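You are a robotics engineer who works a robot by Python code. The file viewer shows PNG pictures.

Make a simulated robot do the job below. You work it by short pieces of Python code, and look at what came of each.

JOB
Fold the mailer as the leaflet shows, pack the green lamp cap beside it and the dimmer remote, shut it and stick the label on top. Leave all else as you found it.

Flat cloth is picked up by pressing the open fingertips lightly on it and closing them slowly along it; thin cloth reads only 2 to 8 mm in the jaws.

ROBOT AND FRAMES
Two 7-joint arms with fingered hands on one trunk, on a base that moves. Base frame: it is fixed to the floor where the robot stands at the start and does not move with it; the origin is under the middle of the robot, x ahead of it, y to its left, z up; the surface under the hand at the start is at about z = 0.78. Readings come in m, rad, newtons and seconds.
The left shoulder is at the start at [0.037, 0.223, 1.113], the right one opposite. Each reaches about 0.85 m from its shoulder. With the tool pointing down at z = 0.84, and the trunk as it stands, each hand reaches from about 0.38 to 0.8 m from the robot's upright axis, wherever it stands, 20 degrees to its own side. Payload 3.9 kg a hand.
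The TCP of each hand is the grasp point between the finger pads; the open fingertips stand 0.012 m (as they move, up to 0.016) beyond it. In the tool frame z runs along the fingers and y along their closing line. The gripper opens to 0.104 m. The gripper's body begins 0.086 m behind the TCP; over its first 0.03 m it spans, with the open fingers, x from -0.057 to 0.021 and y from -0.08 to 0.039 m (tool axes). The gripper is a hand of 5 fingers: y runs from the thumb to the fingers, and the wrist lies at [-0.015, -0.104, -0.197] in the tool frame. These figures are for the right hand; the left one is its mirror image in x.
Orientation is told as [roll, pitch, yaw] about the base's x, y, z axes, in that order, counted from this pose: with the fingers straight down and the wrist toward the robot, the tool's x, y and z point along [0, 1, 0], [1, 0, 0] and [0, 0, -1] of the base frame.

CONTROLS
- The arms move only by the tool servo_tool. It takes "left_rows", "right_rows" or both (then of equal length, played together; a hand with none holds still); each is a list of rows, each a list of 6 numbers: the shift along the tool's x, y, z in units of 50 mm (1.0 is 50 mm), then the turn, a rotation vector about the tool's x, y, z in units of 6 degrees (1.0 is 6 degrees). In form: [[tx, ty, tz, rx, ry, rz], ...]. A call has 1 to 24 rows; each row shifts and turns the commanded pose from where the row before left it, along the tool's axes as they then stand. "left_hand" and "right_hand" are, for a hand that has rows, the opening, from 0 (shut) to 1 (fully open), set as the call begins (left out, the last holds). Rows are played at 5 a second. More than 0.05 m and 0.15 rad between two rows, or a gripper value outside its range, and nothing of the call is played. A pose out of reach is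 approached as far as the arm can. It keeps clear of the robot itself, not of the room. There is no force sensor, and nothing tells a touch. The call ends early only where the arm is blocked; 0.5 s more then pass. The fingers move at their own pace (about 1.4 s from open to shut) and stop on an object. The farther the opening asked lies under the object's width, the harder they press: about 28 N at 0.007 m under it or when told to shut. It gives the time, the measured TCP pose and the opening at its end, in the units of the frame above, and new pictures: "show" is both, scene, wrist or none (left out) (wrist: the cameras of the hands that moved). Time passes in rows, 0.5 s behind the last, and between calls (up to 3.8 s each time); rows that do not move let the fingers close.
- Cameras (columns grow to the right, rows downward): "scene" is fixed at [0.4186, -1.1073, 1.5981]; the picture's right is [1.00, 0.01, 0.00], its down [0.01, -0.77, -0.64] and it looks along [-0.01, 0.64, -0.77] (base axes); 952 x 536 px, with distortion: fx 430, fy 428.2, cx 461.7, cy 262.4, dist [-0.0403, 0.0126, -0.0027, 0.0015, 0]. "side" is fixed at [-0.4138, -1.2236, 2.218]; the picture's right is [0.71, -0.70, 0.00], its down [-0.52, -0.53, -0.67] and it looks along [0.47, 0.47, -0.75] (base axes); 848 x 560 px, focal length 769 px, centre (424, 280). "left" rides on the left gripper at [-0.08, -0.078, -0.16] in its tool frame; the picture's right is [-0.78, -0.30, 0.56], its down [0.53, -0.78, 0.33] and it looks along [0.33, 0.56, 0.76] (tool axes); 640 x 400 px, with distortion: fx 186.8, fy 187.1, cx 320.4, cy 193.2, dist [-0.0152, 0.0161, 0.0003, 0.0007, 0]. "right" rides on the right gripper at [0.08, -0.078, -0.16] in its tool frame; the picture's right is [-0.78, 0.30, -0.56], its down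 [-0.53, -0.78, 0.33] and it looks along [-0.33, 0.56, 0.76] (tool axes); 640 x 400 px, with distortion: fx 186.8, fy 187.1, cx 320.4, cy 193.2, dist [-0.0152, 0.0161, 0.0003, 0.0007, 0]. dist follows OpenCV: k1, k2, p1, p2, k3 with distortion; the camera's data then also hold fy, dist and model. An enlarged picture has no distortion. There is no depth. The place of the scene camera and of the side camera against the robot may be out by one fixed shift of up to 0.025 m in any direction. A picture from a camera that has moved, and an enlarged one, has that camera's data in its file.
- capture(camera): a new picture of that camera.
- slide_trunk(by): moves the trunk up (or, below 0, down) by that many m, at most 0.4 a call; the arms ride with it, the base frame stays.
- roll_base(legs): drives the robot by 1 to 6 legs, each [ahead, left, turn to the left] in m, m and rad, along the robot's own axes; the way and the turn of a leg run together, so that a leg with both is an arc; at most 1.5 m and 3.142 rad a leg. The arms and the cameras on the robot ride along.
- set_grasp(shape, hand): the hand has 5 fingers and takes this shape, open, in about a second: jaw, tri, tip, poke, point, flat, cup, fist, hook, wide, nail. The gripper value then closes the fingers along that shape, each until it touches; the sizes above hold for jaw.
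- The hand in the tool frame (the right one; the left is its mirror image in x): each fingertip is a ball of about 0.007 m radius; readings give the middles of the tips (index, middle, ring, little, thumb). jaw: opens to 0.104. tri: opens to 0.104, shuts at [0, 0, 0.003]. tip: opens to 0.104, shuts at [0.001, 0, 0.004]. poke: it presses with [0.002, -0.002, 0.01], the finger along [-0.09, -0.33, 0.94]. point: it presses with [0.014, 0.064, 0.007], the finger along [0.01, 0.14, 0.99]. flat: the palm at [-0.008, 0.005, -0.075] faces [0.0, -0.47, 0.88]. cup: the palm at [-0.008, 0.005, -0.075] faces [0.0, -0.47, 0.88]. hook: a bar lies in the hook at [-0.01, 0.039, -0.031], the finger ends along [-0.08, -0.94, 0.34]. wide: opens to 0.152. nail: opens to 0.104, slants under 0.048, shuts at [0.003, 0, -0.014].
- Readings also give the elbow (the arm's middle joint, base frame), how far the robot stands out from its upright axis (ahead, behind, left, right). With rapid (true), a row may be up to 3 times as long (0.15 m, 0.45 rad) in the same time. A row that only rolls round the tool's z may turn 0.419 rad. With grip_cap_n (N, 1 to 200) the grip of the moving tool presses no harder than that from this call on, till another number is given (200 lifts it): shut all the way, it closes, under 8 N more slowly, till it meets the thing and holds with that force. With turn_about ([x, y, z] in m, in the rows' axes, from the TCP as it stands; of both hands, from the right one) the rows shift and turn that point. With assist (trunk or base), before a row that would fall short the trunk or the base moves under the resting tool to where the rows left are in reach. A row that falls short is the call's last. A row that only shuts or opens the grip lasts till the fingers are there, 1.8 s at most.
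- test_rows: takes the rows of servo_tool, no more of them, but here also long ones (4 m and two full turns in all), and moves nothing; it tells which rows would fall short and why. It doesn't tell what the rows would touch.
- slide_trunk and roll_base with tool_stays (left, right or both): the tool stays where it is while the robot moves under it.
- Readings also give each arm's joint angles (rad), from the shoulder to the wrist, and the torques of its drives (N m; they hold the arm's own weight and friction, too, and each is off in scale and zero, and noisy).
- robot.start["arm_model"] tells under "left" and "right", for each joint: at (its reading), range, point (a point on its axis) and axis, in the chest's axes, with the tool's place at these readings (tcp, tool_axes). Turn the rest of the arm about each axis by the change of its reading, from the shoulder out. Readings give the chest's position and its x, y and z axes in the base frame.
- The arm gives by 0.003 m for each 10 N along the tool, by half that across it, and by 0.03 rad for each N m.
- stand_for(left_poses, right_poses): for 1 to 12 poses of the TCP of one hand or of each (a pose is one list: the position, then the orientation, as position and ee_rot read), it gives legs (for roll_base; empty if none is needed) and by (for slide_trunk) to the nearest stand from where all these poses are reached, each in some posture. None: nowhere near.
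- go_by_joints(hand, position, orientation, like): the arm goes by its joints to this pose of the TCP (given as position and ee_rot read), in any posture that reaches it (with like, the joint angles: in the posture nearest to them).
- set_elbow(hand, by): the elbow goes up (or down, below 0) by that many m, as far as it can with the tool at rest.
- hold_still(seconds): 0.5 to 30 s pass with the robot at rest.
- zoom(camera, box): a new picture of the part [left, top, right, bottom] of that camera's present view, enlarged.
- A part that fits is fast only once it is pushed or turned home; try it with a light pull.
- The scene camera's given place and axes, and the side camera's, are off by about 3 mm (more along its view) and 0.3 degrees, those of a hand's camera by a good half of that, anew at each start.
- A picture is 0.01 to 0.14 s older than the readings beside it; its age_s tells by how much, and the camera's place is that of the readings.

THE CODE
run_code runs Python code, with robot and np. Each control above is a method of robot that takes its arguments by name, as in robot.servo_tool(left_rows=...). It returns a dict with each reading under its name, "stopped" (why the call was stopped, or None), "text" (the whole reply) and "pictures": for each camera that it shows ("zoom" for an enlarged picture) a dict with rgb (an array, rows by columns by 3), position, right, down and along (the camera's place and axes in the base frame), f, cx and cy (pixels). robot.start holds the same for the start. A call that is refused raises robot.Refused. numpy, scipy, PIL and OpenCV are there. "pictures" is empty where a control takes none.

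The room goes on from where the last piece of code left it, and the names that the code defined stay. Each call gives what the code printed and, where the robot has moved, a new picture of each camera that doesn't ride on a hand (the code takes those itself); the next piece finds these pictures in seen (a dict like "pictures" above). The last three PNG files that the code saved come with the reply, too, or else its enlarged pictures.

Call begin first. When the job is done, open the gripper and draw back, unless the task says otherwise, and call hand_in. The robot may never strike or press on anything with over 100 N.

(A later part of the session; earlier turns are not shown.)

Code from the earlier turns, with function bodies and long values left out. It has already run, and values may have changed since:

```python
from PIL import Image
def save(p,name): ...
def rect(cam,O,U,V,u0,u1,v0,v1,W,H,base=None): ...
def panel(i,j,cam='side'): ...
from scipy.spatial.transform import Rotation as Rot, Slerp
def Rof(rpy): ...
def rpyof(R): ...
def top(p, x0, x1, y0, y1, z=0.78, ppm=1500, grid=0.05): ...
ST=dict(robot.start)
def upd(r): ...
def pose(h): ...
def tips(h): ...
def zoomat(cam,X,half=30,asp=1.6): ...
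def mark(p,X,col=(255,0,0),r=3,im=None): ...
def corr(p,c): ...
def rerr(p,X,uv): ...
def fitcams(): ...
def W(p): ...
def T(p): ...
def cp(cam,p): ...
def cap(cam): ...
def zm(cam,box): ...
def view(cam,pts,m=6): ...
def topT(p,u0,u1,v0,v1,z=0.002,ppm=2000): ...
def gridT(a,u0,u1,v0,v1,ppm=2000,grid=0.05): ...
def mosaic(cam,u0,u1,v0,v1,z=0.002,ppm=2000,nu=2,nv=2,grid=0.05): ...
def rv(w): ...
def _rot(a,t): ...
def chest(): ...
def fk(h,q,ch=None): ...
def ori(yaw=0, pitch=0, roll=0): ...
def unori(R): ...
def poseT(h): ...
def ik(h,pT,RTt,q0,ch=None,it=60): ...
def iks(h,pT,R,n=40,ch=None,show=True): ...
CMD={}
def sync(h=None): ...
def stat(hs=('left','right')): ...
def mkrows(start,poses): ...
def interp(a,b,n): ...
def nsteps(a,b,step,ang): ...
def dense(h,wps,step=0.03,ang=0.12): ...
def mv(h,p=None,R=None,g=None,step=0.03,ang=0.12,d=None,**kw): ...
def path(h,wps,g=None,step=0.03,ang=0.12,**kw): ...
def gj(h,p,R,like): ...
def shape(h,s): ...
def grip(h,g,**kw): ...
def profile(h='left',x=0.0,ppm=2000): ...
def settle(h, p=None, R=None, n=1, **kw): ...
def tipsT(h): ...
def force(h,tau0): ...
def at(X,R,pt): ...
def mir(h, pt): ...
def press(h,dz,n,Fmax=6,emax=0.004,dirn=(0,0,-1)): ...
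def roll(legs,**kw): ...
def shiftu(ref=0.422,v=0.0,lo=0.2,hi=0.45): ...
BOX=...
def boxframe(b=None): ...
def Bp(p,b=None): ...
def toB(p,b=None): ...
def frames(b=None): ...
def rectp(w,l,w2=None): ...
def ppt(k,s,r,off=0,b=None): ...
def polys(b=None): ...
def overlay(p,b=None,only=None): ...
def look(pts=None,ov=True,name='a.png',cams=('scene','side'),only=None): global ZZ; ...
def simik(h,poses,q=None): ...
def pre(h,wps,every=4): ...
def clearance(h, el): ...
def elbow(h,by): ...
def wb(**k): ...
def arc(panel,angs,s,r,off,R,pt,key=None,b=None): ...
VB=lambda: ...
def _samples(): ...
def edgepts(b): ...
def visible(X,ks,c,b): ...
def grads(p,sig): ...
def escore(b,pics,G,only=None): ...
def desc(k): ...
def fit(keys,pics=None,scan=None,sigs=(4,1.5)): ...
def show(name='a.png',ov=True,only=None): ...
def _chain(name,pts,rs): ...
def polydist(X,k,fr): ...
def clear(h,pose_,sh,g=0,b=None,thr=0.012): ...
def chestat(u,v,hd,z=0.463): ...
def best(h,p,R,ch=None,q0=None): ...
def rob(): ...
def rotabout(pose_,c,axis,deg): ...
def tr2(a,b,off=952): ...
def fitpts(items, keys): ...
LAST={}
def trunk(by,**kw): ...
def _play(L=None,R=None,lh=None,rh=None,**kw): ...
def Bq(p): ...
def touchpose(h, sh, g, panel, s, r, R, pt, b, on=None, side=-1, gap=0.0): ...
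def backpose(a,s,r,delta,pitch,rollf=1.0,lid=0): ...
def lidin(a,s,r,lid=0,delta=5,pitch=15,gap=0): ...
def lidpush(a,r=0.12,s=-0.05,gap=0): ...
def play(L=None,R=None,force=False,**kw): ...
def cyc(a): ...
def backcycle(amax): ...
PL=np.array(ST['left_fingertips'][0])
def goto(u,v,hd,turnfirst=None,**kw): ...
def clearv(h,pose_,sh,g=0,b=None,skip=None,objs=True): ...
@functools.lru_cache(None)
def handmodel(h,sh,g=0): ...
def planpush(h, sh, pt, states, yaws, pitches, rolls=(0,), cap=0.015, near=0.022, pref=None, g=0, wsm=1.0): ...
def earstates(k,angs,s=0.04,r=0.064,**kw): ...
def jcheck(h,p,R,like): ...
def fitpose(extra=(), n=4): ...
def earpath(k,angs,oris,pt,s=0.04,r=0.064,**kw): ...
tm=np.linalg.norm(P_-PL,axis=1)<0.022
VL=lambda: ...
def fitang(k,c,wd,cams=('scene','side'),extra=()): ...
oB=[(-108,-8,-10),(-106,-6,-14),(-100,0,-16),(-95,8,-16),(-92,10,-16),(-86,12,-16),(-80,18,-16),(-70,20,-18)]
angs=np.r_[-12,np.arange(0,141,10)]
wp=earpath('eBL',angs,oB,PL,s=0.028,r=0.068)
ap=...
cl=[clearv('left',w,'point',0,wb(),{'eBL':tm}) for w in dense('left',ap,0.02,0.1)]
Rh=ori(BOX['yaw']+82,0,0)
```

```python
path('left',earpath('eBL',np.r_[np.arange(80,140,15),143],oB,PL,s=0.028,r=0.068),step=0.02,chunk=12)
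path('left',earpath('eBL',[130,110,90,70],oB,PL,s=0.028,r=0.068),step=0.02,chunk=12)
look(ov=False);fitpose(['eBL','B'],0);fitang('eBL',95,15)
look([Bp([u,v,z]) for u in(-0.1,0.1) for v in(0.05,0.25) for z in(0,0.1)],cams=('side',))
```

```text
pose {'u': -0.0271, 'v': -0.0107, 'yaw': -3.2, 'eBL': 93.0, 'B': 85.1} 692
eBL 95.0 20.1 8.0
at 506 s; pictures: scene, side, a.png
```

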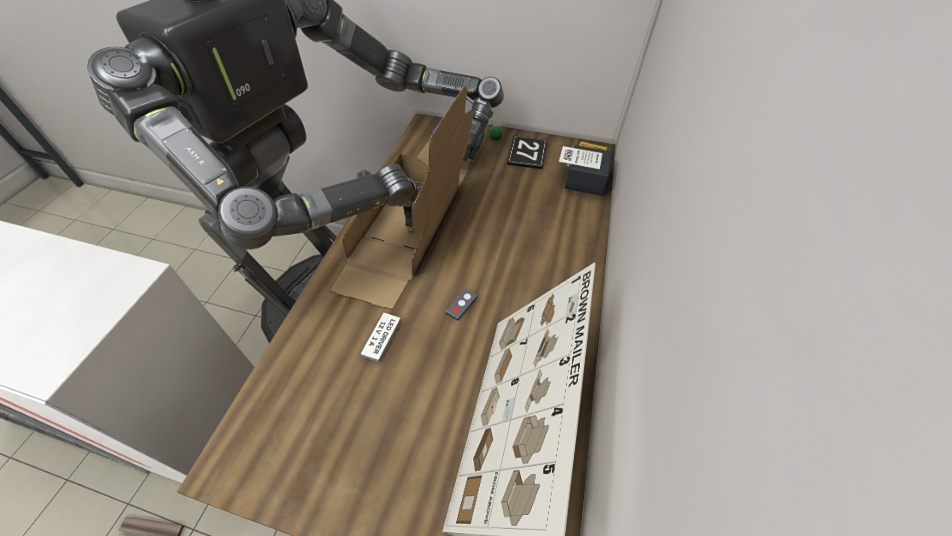

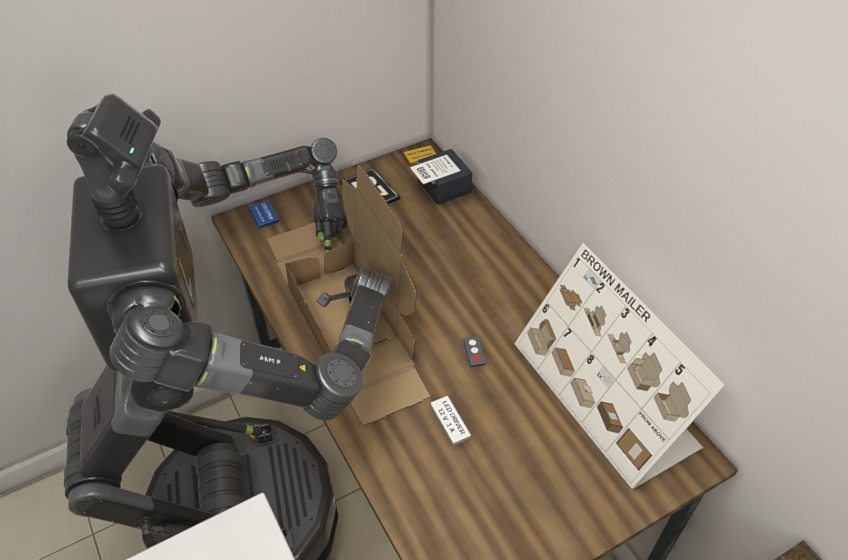

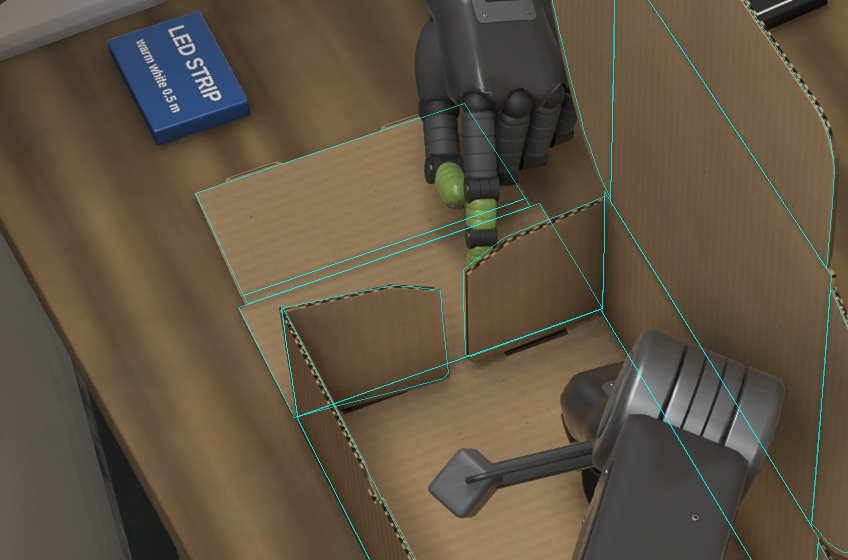

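```python
def safe(h,wps,sh,g=0,lim=0.003,skip=None,b=None,run=True,**kw):
    cl=np.array([clearv(h,w,sh,g,b,skip) for w in dense(h,wps,0.02,0.1)]);c0=clearv(h,CMD[h],sh,g,b,skip)
    ok=(cl>lim)|(np.cumprod(cl<=lim)>0)&(cl>=c0-0.001)
    if not ok.all():
        i=int(np.argmin(np.where(ok,9,cl)));print(np.round(cl*1000));print(clear(h,dense(h,wps,0.02,0.1)[i],sh,g,b));raise RuntimeError('path not clear')
    if run: path(h,wps,**kw)
safe('left',[at(Bq([0.0,0.20,0.06]),ori(-88,5,-8),PL),at(Bq([-0.02,0.17,0.14]),ori(-75,0,0),PL)],'point',chunk=2)
mv('right',d=[0,0,0.02],step=0.006)
mv('right',Bq([-0.005,-0.04,0.03]),step=0.015)
safe('right',[(Bq([-0.01,-0.05,0.13]),None),(Bq([-0.02,-0.25,0.15]),ori(70,5,0))],'jaw',0.7,chunk=6);stat()
shape('right','point');shape('left','jaw');grip('left',0.7)
PT=np.array(ST['right_fingertips'][0]);print(PT)
safe('left',[(Bq([-0.02,0.07,0.15]),ori(-65,0,0))],'jaw',0.7,chunk=2)
goto(-0.45,-0.08,15,tool_stays='both');stat()
```

```text
tuck left [-0.22  0.36  0.21] -> [-0.22  0.33  0.18]
tuck left [-0.27  0.38  0.21] -> [-0.27  0.35  0.18]
tuck left [-0.3   0.38  0.2 ] -> [-0.29  0.35  0.17]
l p[-0.039   0.2237  0.1394] o[-75.1   0.6   0.2] w0.0002 el[-0.31  0.37  0.19] q[-0.16  0.65  0.53  2.11  1.37 -1.76 -0.87] err[ 0.8 -0.8 -0.6] 0.6deg
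r p[-0.061  -0.2558  0.1554] o[69.6  5.7 -0.3] w0.0747 el[-0.34 -0.56  0.35] q[ 1.1   0.93 -1.28  1.93  1.7  -0.94 -0.66] err[0.1 3.3 5.4] 0.9deg
[ 0.0135  0.0619 -0.0002]
None robot at [-0.4528 -0.0817] 15.1
l p[-0.0413  0.0621  0.151 ] o[-64.9   0.6  -0.1] w0.0730 el[-0.32  0.26  0.19] q[ 0.64  0.23 -0.5   1.75  1.   -1.64 -0.6 ] err[1.8 1.8 1. ] 0.6deg
r p[-0.0613 -0.2557  0.1549] o[69.9  5.9  0.1] w0.0960 el[-0.27 -0.6   0.43] q[ 0.91  1.54 -1.26  2.21  1.65 -0.59 -0.45] err[-0.2  3.4  4.9] 0.9deg
at 532 s; pictures: scene, side
```

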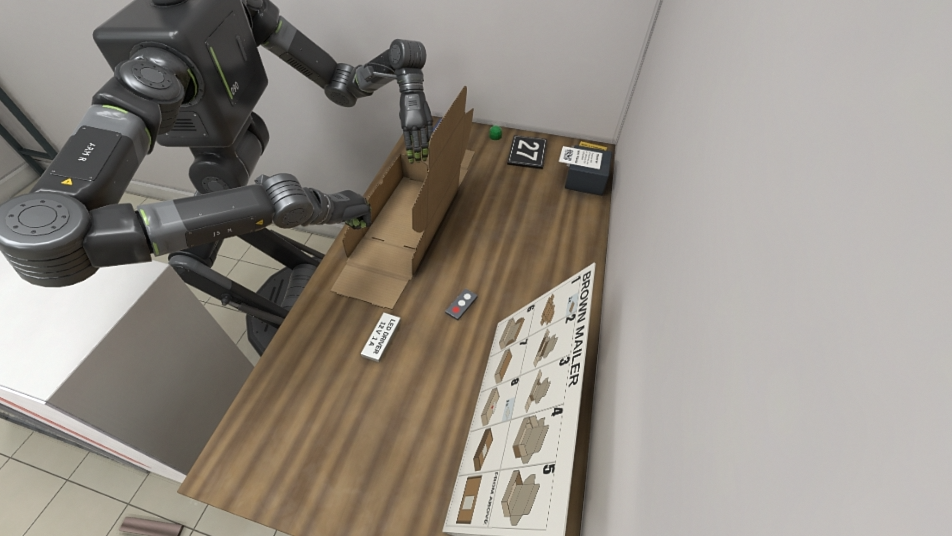

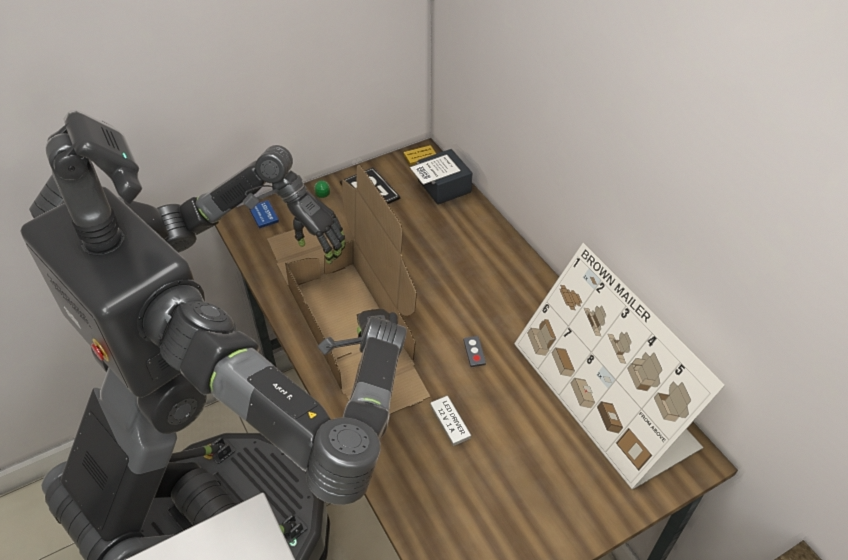

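```python
def rebase(h):
    E=[];Q=[]
    for d in([0,0,0.003],[0.002,0,0],[0,0,-0.003],[-0.002,0,0]):
        mv(h,d=d);p,R=poseT(h);E.append(p-CMD[h][0]);Q.append(Rot.from_matrix(R@CMD[h][1].T).as_rotvec())
    e=np.mean(E,0);q=np.mean(Q,0);CMD[h]=(CMD[h][0]+e,rv(q)@CMD[h][1]);print('rebase',h,(e*1000).round(1),np.degrees(q).round(2))
rebase('right');elbow('right',-0.1)
Lh=ori(BOX['yaw']-82,0,0)
mv('left',Bq([-0.005,0.03,0.13]),Lh,chunk=4);mv('left',Bq([0.0,0.03,0.04]),step=0.02);rebase('left')
path('left',[(Bq([0.032,0.03,0.022]),Lh)],step=0.008);mv('left',Bq([0.032,0.03,0.003]),step=0.004);stat()
look(ov=False);fitpose(['F','B'],0);show()
nmR,PR_,rR=handmodel('right','point',0);tmR=np.linalg.norm(PR_-PT,axis=1)<0.022
oBR=[(108,5,8),(106,8,10),(102,10,12),(97,14,12),(92,16,12),(86,18,12),(80,20,12),(70,22,14)]
angs=np.r_[-12,np.arange(0,141,10)]
wp=earpath('eBR',angs,oBR,PT,s=0.028,r=0.068)
print([round(1000*clearv('right',w,'point',0,wb(eBR=a),{'eBR':tmR})) for w,a in zip(wp,angs)])
ap=[at(Bq([0.04,-0.24,0.12]),ori(85,3,3),PT)]+[at(Bq(p),ori(105,3,6),PT) for p in ([0.095,-0.24,0.07],[0.116,-0.228,0.036])]+[wp[0]]
safe('right',ap,'point',run=False,skip={'eBR':tmR});pre('right',ap+wp[1:],6)
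```

```text
rebase right [-0.4  5.3  4.9] [ 0.78 -0.16 -0.11]
None
r p[-0.0623 -0.2534  0.1562] o[69.9  5.9  0.1] w0.0960 el[-0.3  -0.59  0.33] q[-0.17  1.23  0.    2.22  1.49 -0.94 -0.44] err[-0.9  0.4  1.3] 0.1deg
rebase left [0.5 2.1 1.6] [-0.43 -0.35 -0.  ]
l p[0.0074 0.0154 0.0106] o[-85.2   0.5   0.1] w0.0722 el[-0.28  0.21  0.21] q[ 0.76  0.09 -0.76  1.07  1.14 -1.36 -1.22] err[ 0.9 -2.1  7.6] 0.5deg
r p[-0.0641 -0.2524  0.1557] o[69.9  5.9  0.1] w0.0960 el[-0.3  -0.59  0.33] q[-0.16  1.23  0.    2.22  1.49 -0.94 -0.44] err[-2.7  1.4  0.8] 0.1deg
pose {'u': -0.027, 'v': -0.0109, 'yaw': -3.2, 'F': 92.4, 'B': 85.0} 673
[4, 7, 9, 11, 13, 15, 16, 17, 17, 18, 18, 17, 17, 15, 13, 6]
0 [-0.06  1.22 -0.08  2.08  1.61 -1.   -0.64] e0.000 el [-0.29 -0.59  0.33] wr [-0.06 -0.39  0.33]
6 [ 0.64  0.84 -0.48  1.19  1.64 -1.6  -1.43] e0.000 el [-0.18 -0.48  0.27] wr [ 0.12 -0.42  0.27]
12 [ 0.87  0.57 -0.61  0.65  1.54 -1.67 -1.74] e0.000 el [-0.12 -0.4   0.27] wr [ 0.17 -0.37  0.2 ]
18 [ 0.48  0.7  -0.44  1.15  1.73 -1.51 -1.42] e0.000 el [-0.2  -0.46  0.22] wr [ 0.09 -0.38  0.17]
24 [ 0.22  0.67 -0.34  1.46  1.71 -1.13 -1.16] e0.000 el [-0.26 -0.47  0.19] wr [ 0.02 -0.35  0.15]
26 [ 0.19  0.63 -0.33  1.49  1.67 -1.01 -1.06] e0.000 el [-0.27 -0.46  0.18] wr [ 0.   -0.33  0.14]
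at 546 s; pictures: scene, side, a.png
```

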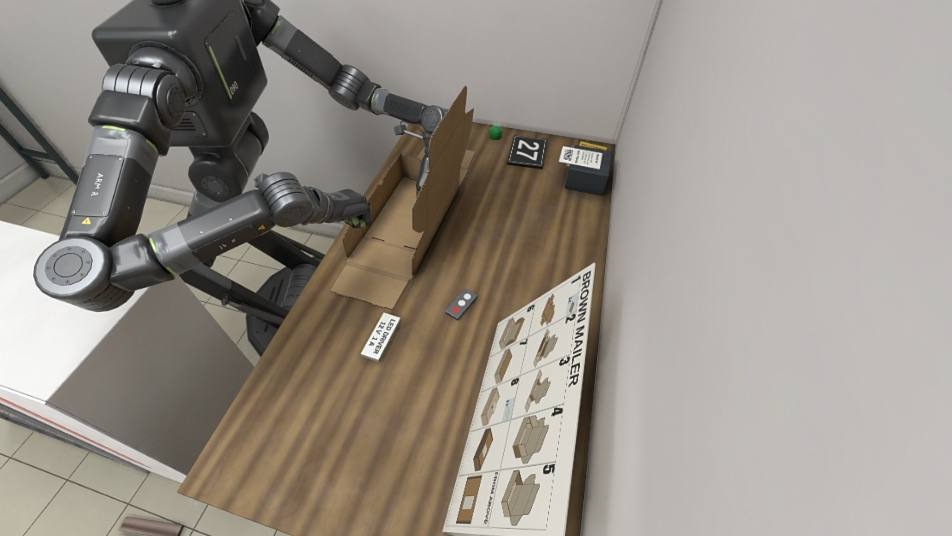

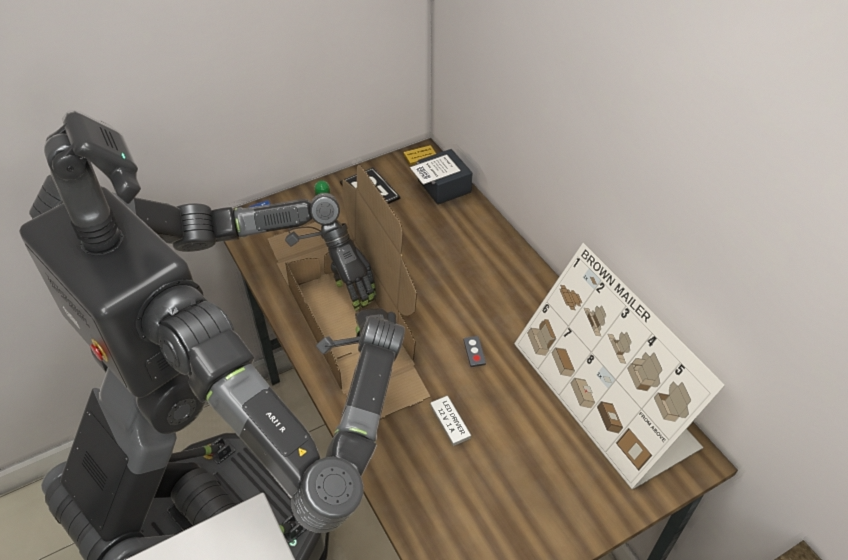

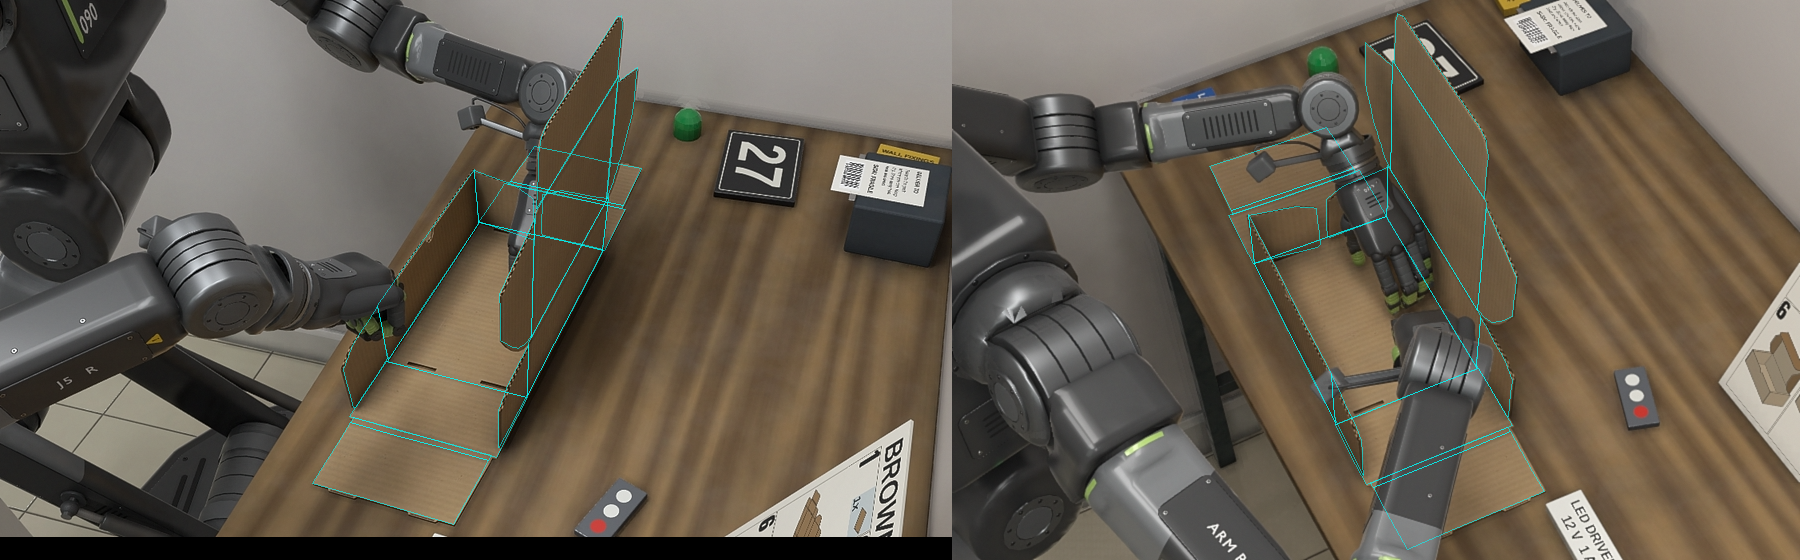

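```python
path('right',ap,step=0.02,chunk=8)
path('right',wp[1:]+earpath('eBR',[142],oBR,PT,s=0.028,r=0.068),step=0.015,chunk=24);stat(['right'])
fitang('eBR',140,12)
path('right',earpath('eBR',[130,110,90,70],oBR,PT,s=0.028,r=0.068),step=0.02,chunk=12)
BOX['eBR']=93;look(ov=False);fitpose(['B'],2);fitang('eBR',93,20);show()
```

```text
r p[-0.001  -0.1527  0.0091] o[69.9 22.3 13.9] w0.0960 el[-0.27 -0.45  0.18] q[ 0.18  0.62 -0.3   1.51  1.64 -1.02 -1.05] err[-2.6 -0.5  1.7] 0.4deg
eBR 142.0 20.2 6.9
pose {'u': -0.0271, 'v': -0.0107, 'yaw': -3.2, 'B': 83.5} 582
eBR 94.0 35.7 -1.3
at 557 s; pictures: scene, side, a.png
```

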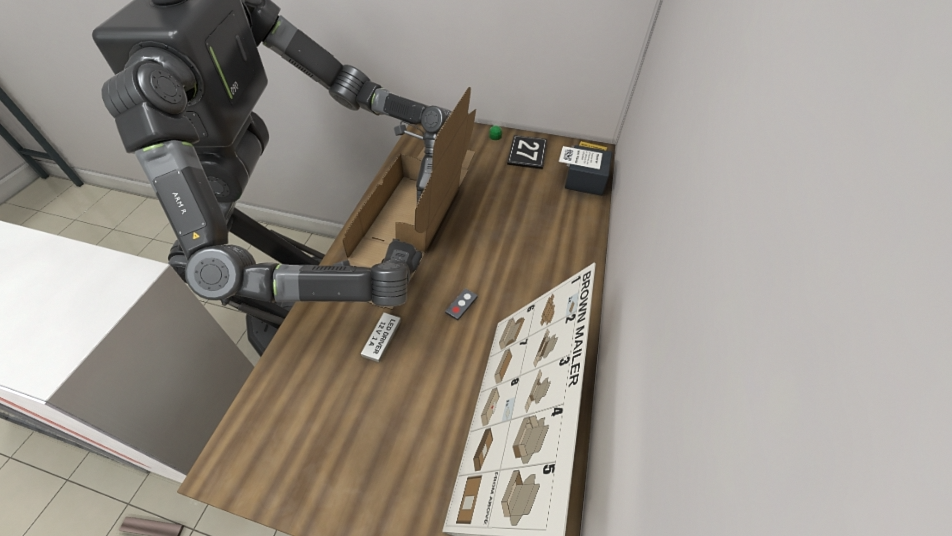

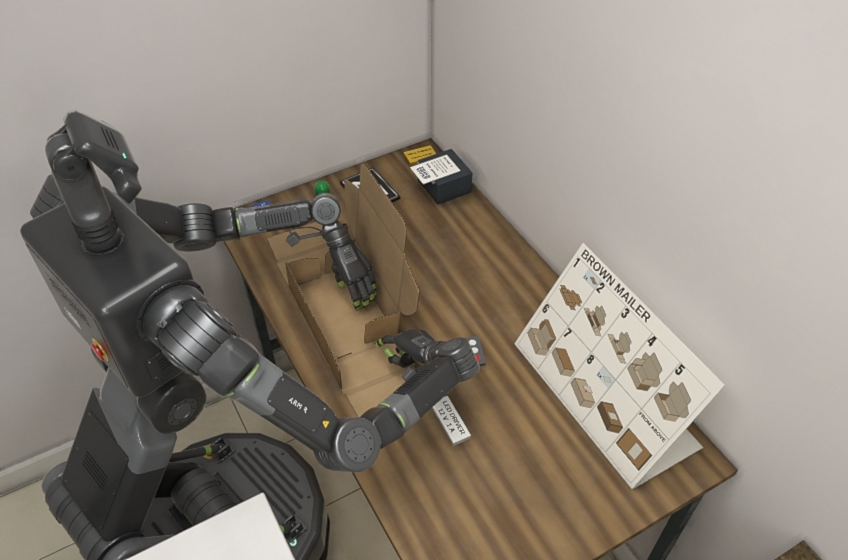

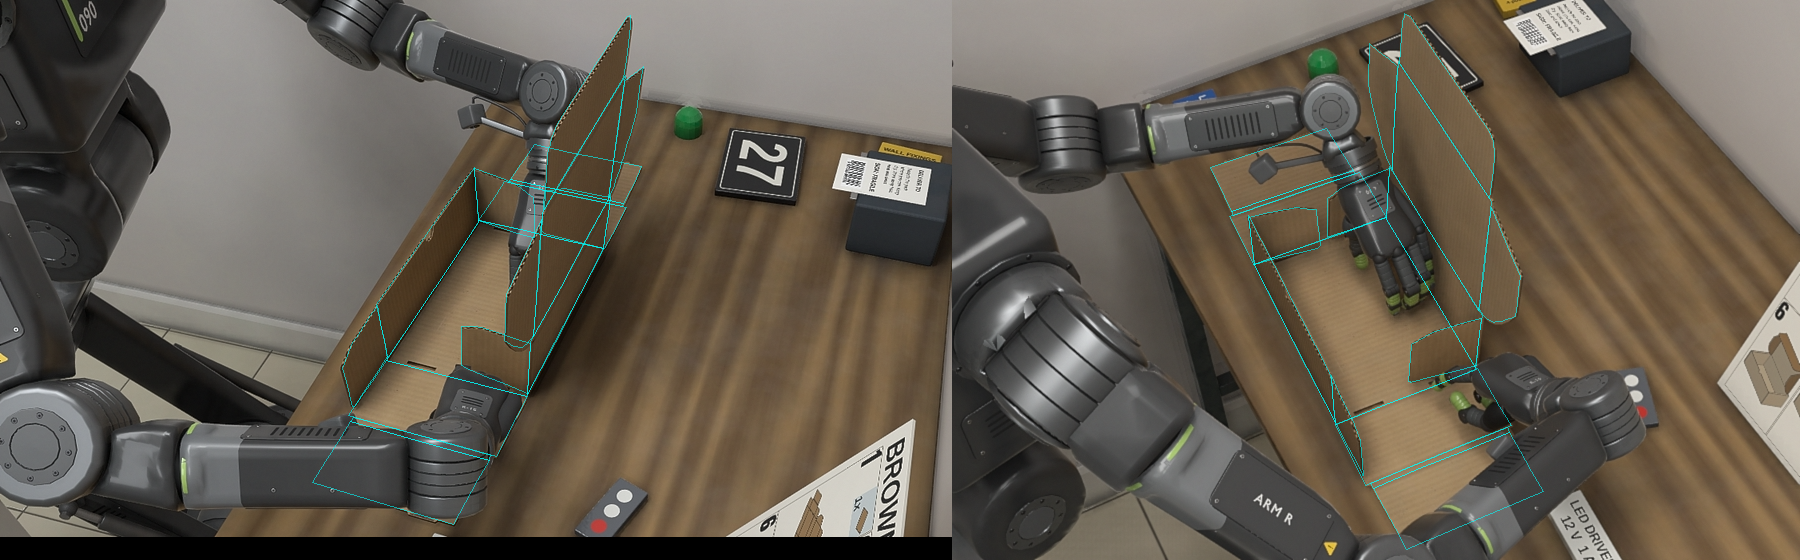

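```python
safe('right',[at(Bq([0.01,-0.2,0.06]),ori(85,15,5),PT),at(Bq([0.0,-0.2,0.13]),ori(60,15,0),PT)],'point',chunk=4)
mv('left',d=[0,0,0.018],step=0.006)
Lh=ori(BOX['yaw']-90,0,0)
path('left',[(Bq([-0.025,0.028,0.024]),Lh)],step=0.015)
goto(-0.56,0.0,3,tool_stays='both');stat()
path('left',[(Bq([-0.073,0.028,0.02]),Lh)],step=0.008);mv('left',Bq([-0.073,0.028,0.003]),step=0.004);stat(['left'])
BOX['F']=85;look(ov=False);fitpose(['F','B'],0);show()
oFR=[(12,18,0),(19,18,0),(28,20,0),(38,22,0),(48,22,0),(58,22,0),(66,22,0),(76,22,0)]
angs=np.r_[-14,np.arange(0,141,10),142]
wp=earpath('eFR',angs,oFR,PT,s=0.028,r=0.066)
print([round(1000*clearv('right',w,'point',0,wb(eFR=a),{'eFR':tmR})) for w,a in zip(wp,angs)])
ap=[at(Bq([-0.08,-0.2,0.135]),ori(25,12,0),PT),at(Bq([-0.12,-0.195,0.11]),ori(12,15,0),PT),wp[0]]
safe('right',ap,'point',run=False,skip={'eFR':tmR});pre('right',ap+wp[1:],4)
```

```text
None robot at [-0.558   0.0022] 3.0
l p[-0.0496  0.0171  0.0257] o[-93.1   0.3  -0.1] w0.0729 el[-0.31  0.25  0.23] q[ 0.84  0.07 -0.72  0.93  1.16 -1.35 -1.23] err[ 0.9 -1.6  1.7] 0.4deg
r p[-0.0555 -0.2688  0.1133] o[60.  15.1 -0.1] w0.0001 el[-0.41 -0.46  0.25] q[ 0.42  0.85 -0.31  1.53  1.6  -1.11 -0.94] err[ 1.   0.  -0.5] 0.1deg
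l p[-0.0985  0.0178  0.0113] o[-93.1   0.3   0. ] w0.0716 el[-0.34  0.27  0.2 ] q[ 0.7   0.15 -0.73  1.2   1.12 -1.35 -1.12] err[-0.1 -3.6  8.3] 0.4deg
pose {'u': -0.0308, 'v': -0.0103, 'yaw': -3.1, 'F': 87.3, 'B': 85.8} 648
[15, 16, 17, 17, 18, 18, 18, 18, 18, 17, 17, 16, 15, 13, 12, 9, 9]
0 [ 0.31  0.91 -0.27  1.67  1.54 -1.01 -0.78] e0.000 el [-0.44 -0.47  0.25] wr [-0.15 -0.4   0.28]
4 [-0.12  1.   -0.11  2.18  0.9  -0.83  0.1 ] e0.000 el [-0.52 -0.49  0.26] wr [-0.27 -0.34  0.29]
8 [-0.45  0.63 -0.09  2.35  0.17 -0.86  0.43] e0.000 el [-0.63 -0.42  0.2 ] wr [-0.36 -0.27  0.23]
12 [-0.35  0.7  -0.19  2.08  0.25 -0.59  0.37] e0.000 el [-0.6  -0.43  0.2 ] wr [-0.33 -0.29  0.17]
16 [ 0.14  1.06 -0.73  1.8   0.79 -0.19  0.11] e0.000 el [-0.48 -0.5   0.27] wr [-0.25 -0.34  0.15]
20 [ 1.34  0.95 -2.22  1.5   0.79  0.36  0.48] e0.000 el [-0.33 -0.47  0.38] wr [-0.17 -0.35  0.15]
24 [ 1.45  0.71 -2.43  1.29  0.6   0.64  0.7 ] e0.000 el [-0.27 -0.41  0.39] wr [-0.11 -0.33  0.15]
26 [ 1.45  0.68 -2.45  1.27  0.57  0.67  0.71] e0.000 el [-0.27 -0.4   0.39] wr [-0.1  -0.32  0.15]
at 572 s; pictures: scene, side, a.png
```

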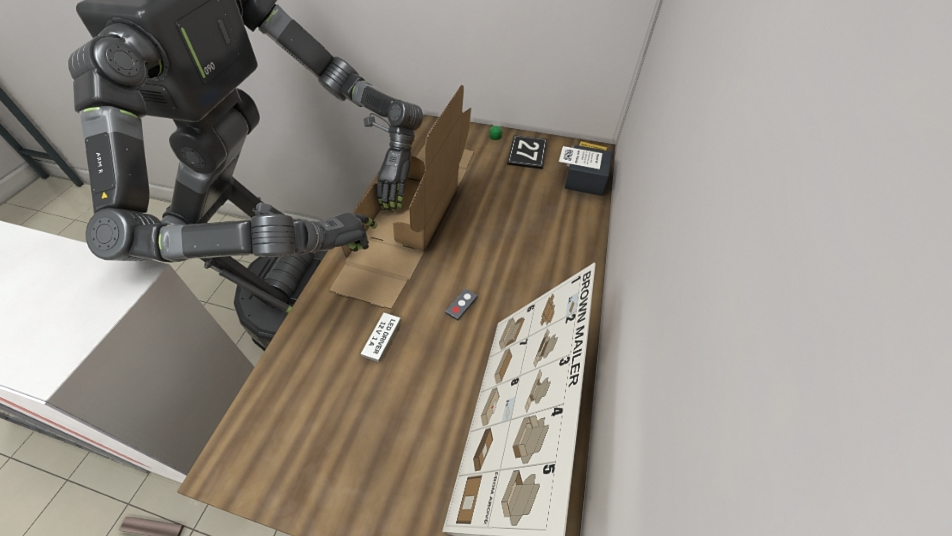

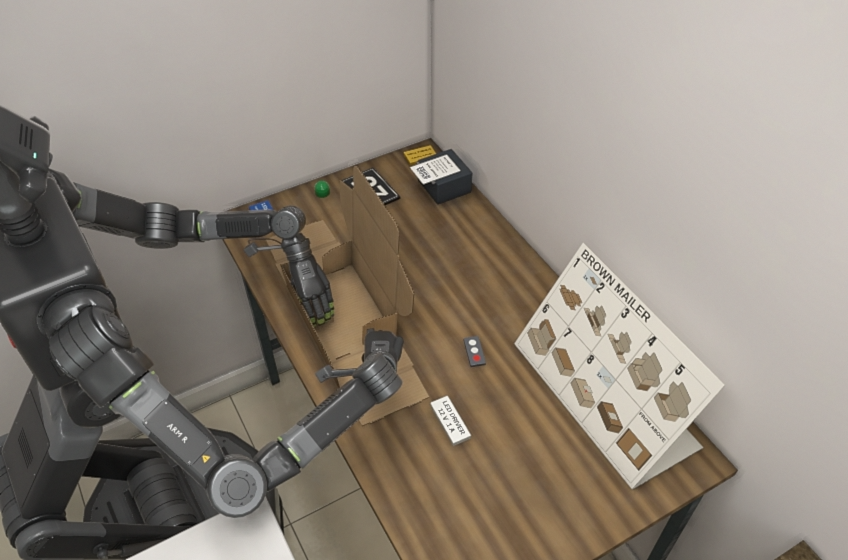

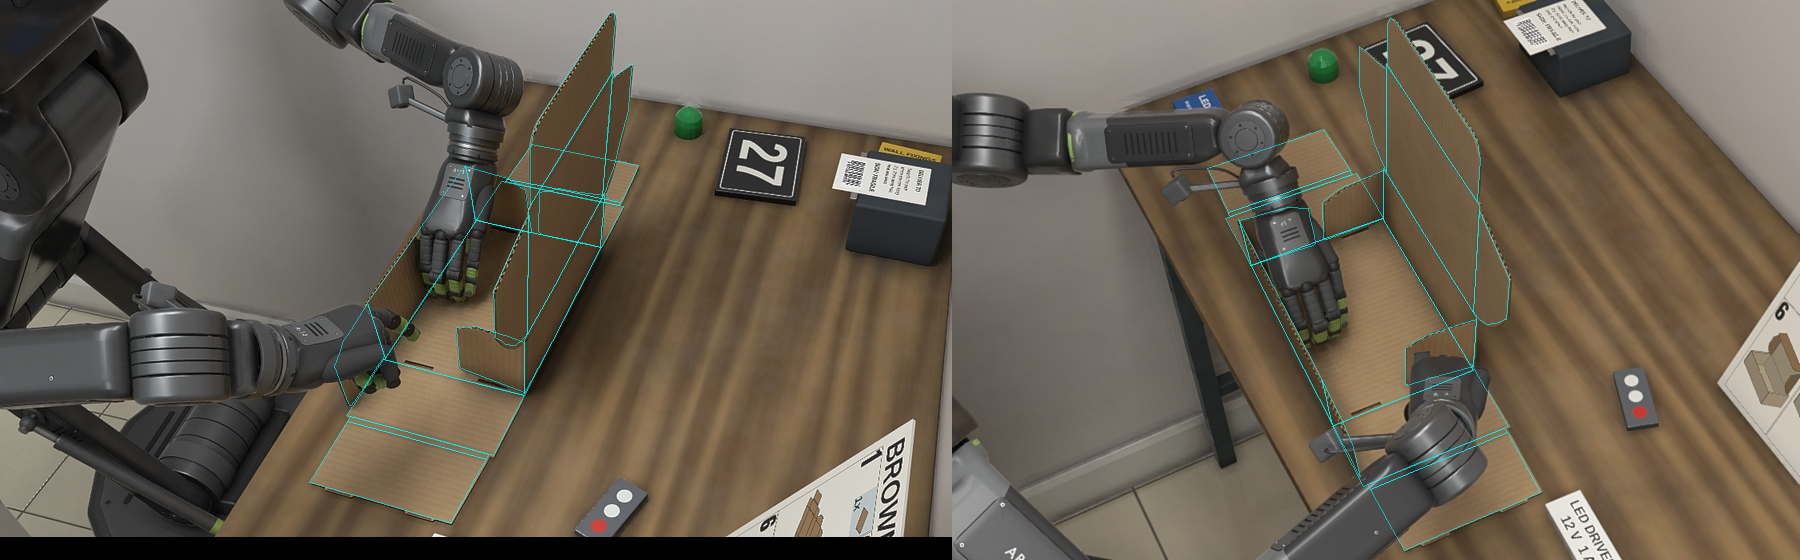

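```python
def _playg(L=None,R=None,lh=None,rh=None,chunk=24,**kw):
    P={k:list(v) for k,v in(('left',L),('right',R)) if v}
    n=max(len(v) for v in P.values())
    for k in P: P[k]+= [P[k][-1]]*(n-len(P[k]))
    i=0;tries=0
    while i<n:
        m=min(chunk,n-i);again=False
        for k in P:
            el=T(ST[k+'_elbow']);c0=clearance(k,el)
            cl=[clearance(k,o[2][3]) for o in simik(k,P[k][i:i+m])]
            for j in range(m):
                if cl[j]<0.022+0.008*j and (j>=2 or cl[j]<0.02): m=max(1,j);break
            if cl[0]<0.02 and cl[0]<c0-0.001:
                tries+=1
                up=(k=='right' and (el[2]-0.166)>(el[1]+0.45)) or (el[2]<0.12 and el[0]>-0.3 and el[1]<0.3)
                if tries>3: stat([k]);raise RuntimeError('elbow near obstacle: '+k)
                upd(robot.set_elbow(hand=k,by=0.03 if up else -0.025));again=True
                LAST.setdefault('tucks',[]).append((k,el.round(2),T(ST[k+'_elbow']).round(2)))
        if again: continue
        tries=0
        r=_play(L=P['left'][i:i+m] if 'left' in P else None,R=P['right'][i:i+m] if 'right' in P else None,lh=lh,rh=rh,**kw)
        i+=m
        for k in P:
            c=clearance(k,T(ST[k+'_elbow']))
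            if c<0.0: print('elbow close',k,T(ST[k+'_elbow']).round(3))
    return r
elbow('right',0.08)
path('right',ap,step=0.02,chunk=4);stat(['right'])
path('right',wp[1:],step=0.015,chunk=12);stat(['right'])
fitang('eFR',140,12)
path('right',earpath('eFR',[130,110,90,70],oFR,PT,s=0.028,r=0.066),step=0.02,chunk=12)
BOX['eFR']=93;look(ov=False);fitpose(['F'],2);fitang('eFR',93,20);show();print(LAST.get('tucks'));LAST['tucks']=[]
```

```text
None
r p[-0.0565 -0.269   0.1151] o[60.  15.1 -0.1] w0.0001 el[-0.4  -0.5   0.33] q[ 0.74  1.1  -0.92  1.53  1.98 -0.79 -1.03] err[ 0.  -0.2  1.3] 0.2deg
r p[-0.2068 -0.222   0.0106] o[12.1 18.3 -0.1] w0.0001 el[-0.5  -0.51  0.28] q[ 0.05  1.13 -0.96  2.17 -0.44 -0.8   1.49] err[ 1.3 -0.7  1.5] 0.3deg
r p[-0.0752 -0.1508  0.0095] o[75.6 22.3 -0.2] w0.0960 el[-0.32 -0.44  0.33] q[ 1.1   0.84 -1.76  1.29 -0.28  0.61  1.25] err[ 1.  -0.4  1. ] 0.6deg
eFR 141.0 42.4 22.7
pose {'u': -0.0308, 'v': -0.0102, 'yaw': -3.1, 'F': 86.5} 672
eFR 97.0 44.7 8.2
None
at 585 s; pictures: scene, side, a.png
```

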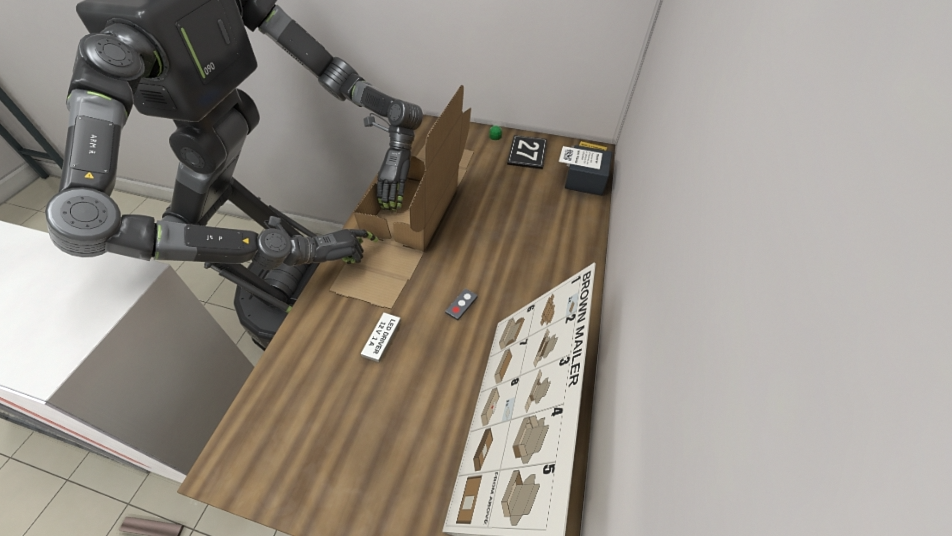

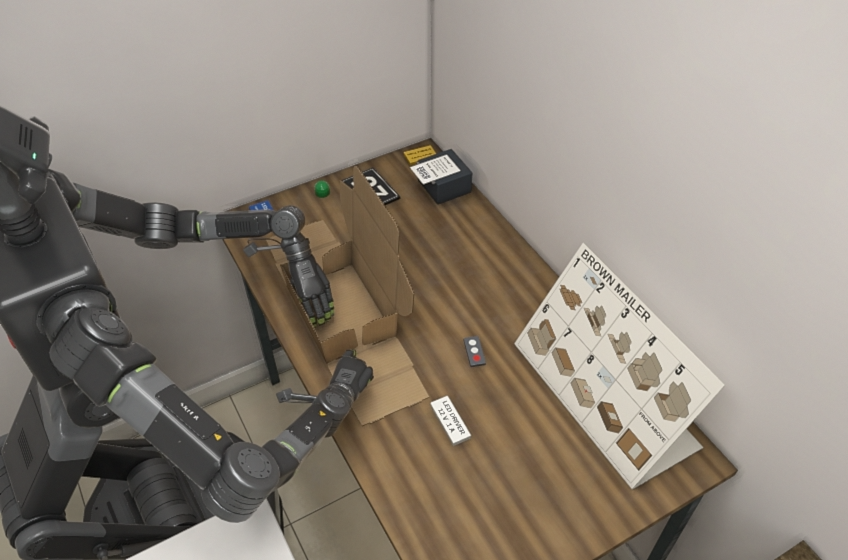

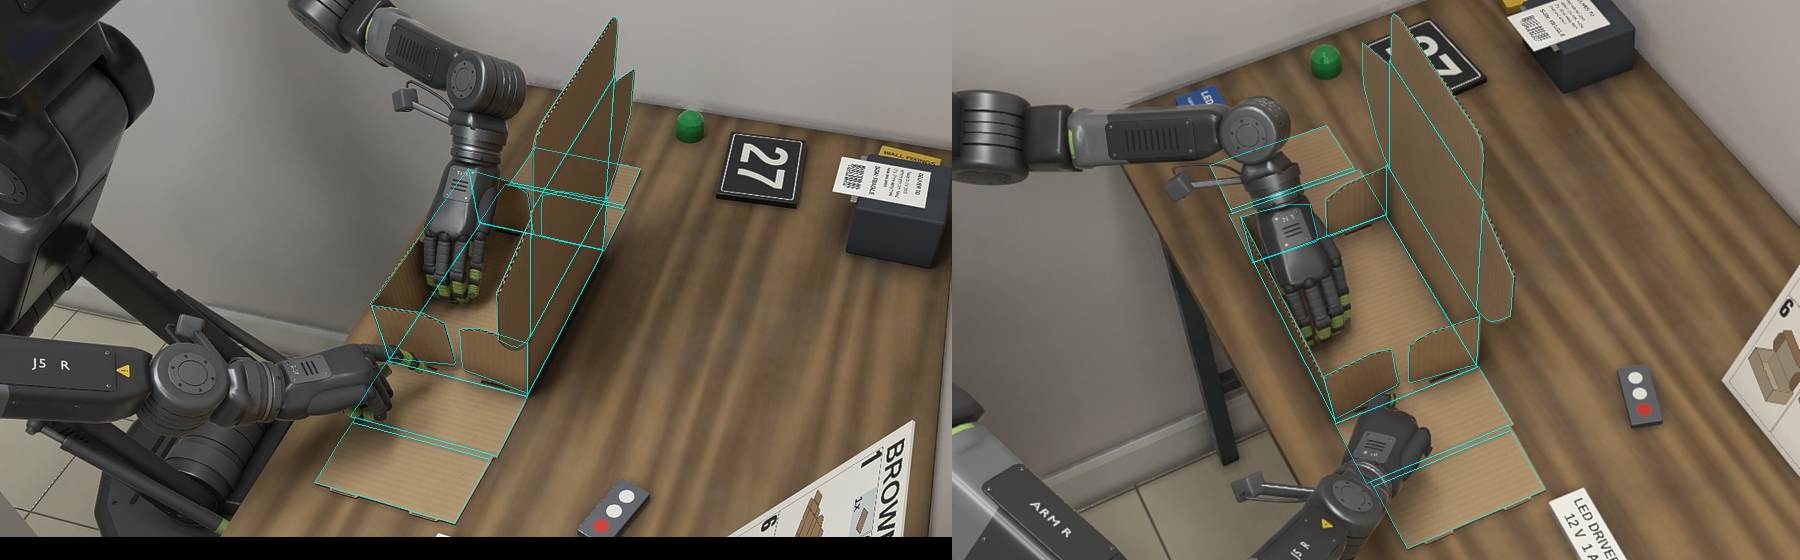

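```python
safe('right',[at(Bq([-0.02,-0.2,0.06]),ori(45,20,0),PT),at(Bq([-0.04,-0.22,0.14]),ori(30,15,0),PT)],'point',chunk=4)
mv('left',d=[0,0,0.02],step=0.006)
Lp=ori(-87,0,-12)
mv('left',Bq([-0.055,0.003,0.023]),Lp,step=0.01)
print(clear('left',(Bq([-0.074,0.003,0.023]),Lp),'jaw',0.7,b=wb(F=90),thr=0.012))
tgt=np.array([-0.127-0.0865+0.013,-0.008,0.023])
mv('left',tgt,ori(-86,0,-12),step=0.006);stat(['left'])
mv('left',d=[0.03,0,0],step=0.01)
BOX.update(u=-0.127,yaw=0,F=91);look(ov=False);fit(['u','v','yaw'],sigs=(8,4));fitpose(['F','B'],2);show()
```

```text
F/thumb_tip:0 base/middle_tip:8 table/middle_tip:10
l p[-0.2004 -0.0106  0.0243] o[-85.9   0.5 -11.9] w0.0710 el[-0.39  0.28  0.17] q[ 0.52  0.2  -0.75  1.54  1.08 -1.44 -0.71] err[ 0.1 -2.6  1.3] 0.5deg
fit {'u': -0.1269, 'v': -0.012, 'yaw': 0.5} 358
pose {'u': -0.1268, 'v': -0.0092, 'yaw': 0.5, 'F': 91.0, 'B': 90.7} 498
at 595 s; pictures: scene, side, a.png
```

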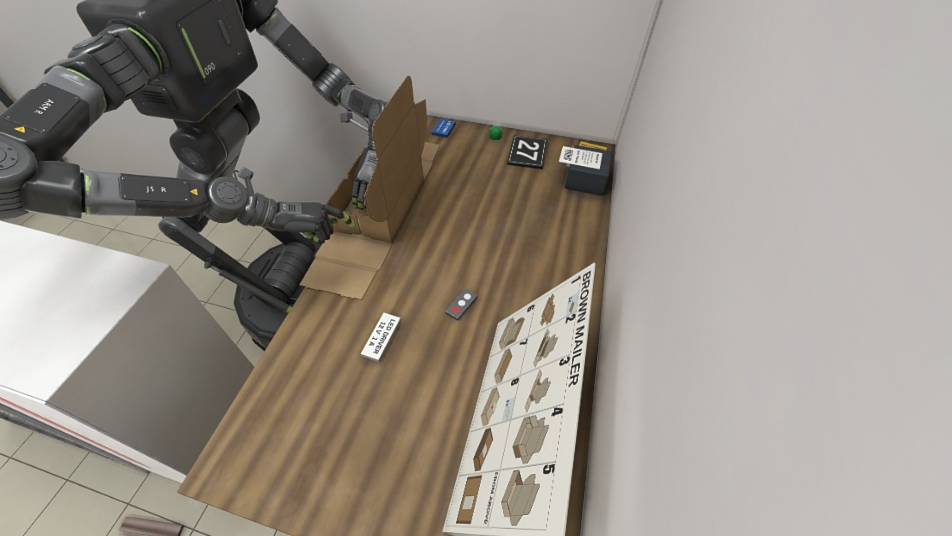

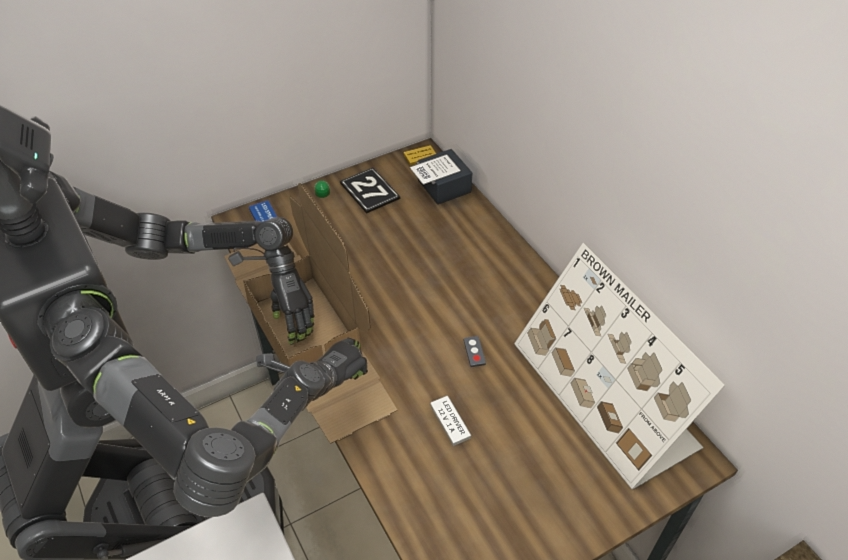

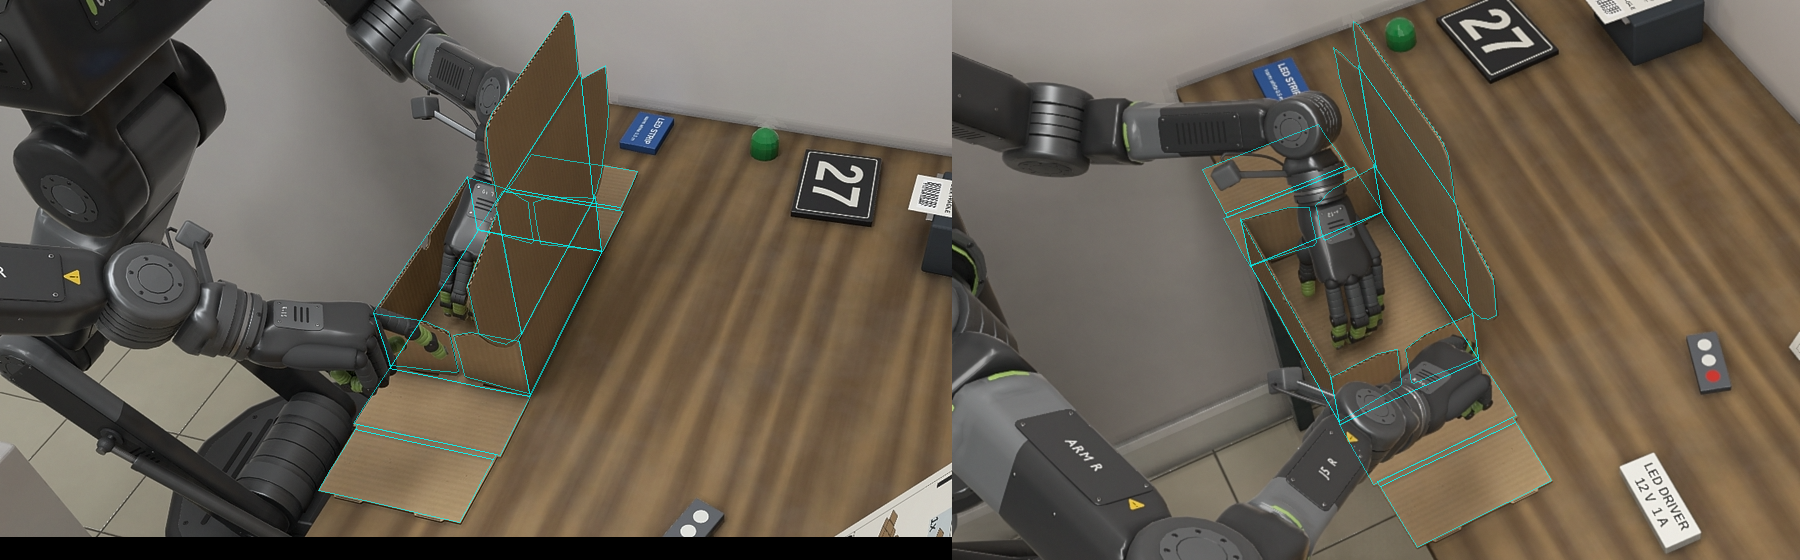

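```python
import inspect
stat();print(rob())
p=cap('scene');save(p,'s.png');p=cap('side');save(p,'d.png')
```

```text
l p[-0.1701 -0.0103  0.024 ] o[-85.9   0.5 -12. ] w0.0710 el[-0.37  0.27  0.18] q[ 0.59  0.16 -0.74  1.41  1.11 -1.44 -0.77] err[ 0.4 -2.3  1. ] 0.5deg
r p[-0.1275 -0.2681  0.1239] o[30.1 15.4  0.1] w0.0960 el[-0.44 -0.53  0.45] q[ 1.82  1.37 -2.39  2.1   0.27 -0.29  1.19] err[0.1 1.2 0.1] 0.4deg
[-0.558   0.0021  2.9544]
at 595 s; pictures: s.png, d.png
```

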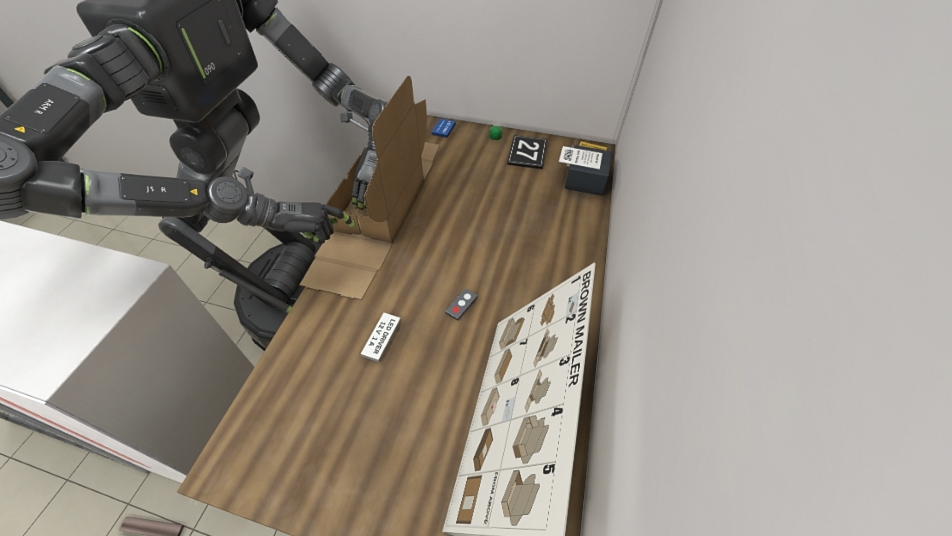

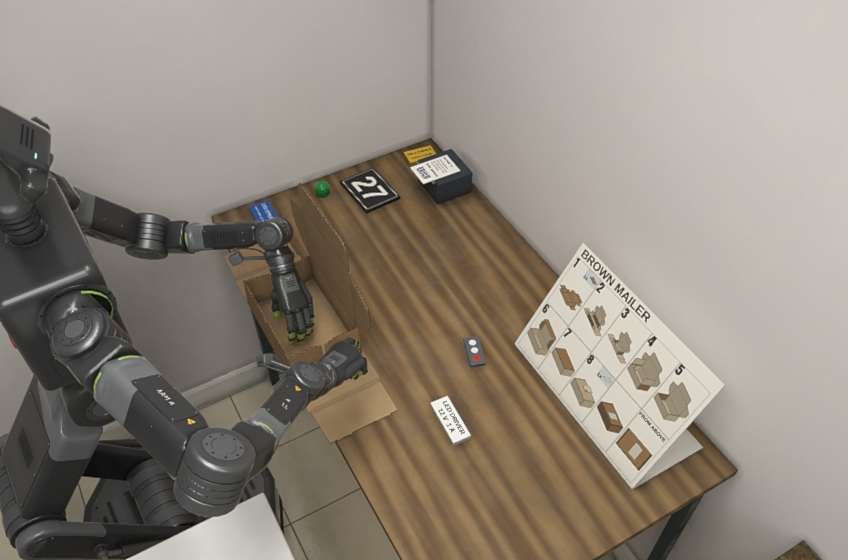

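```python
look()
```

```text
at 595 s; pictures: a.png
```

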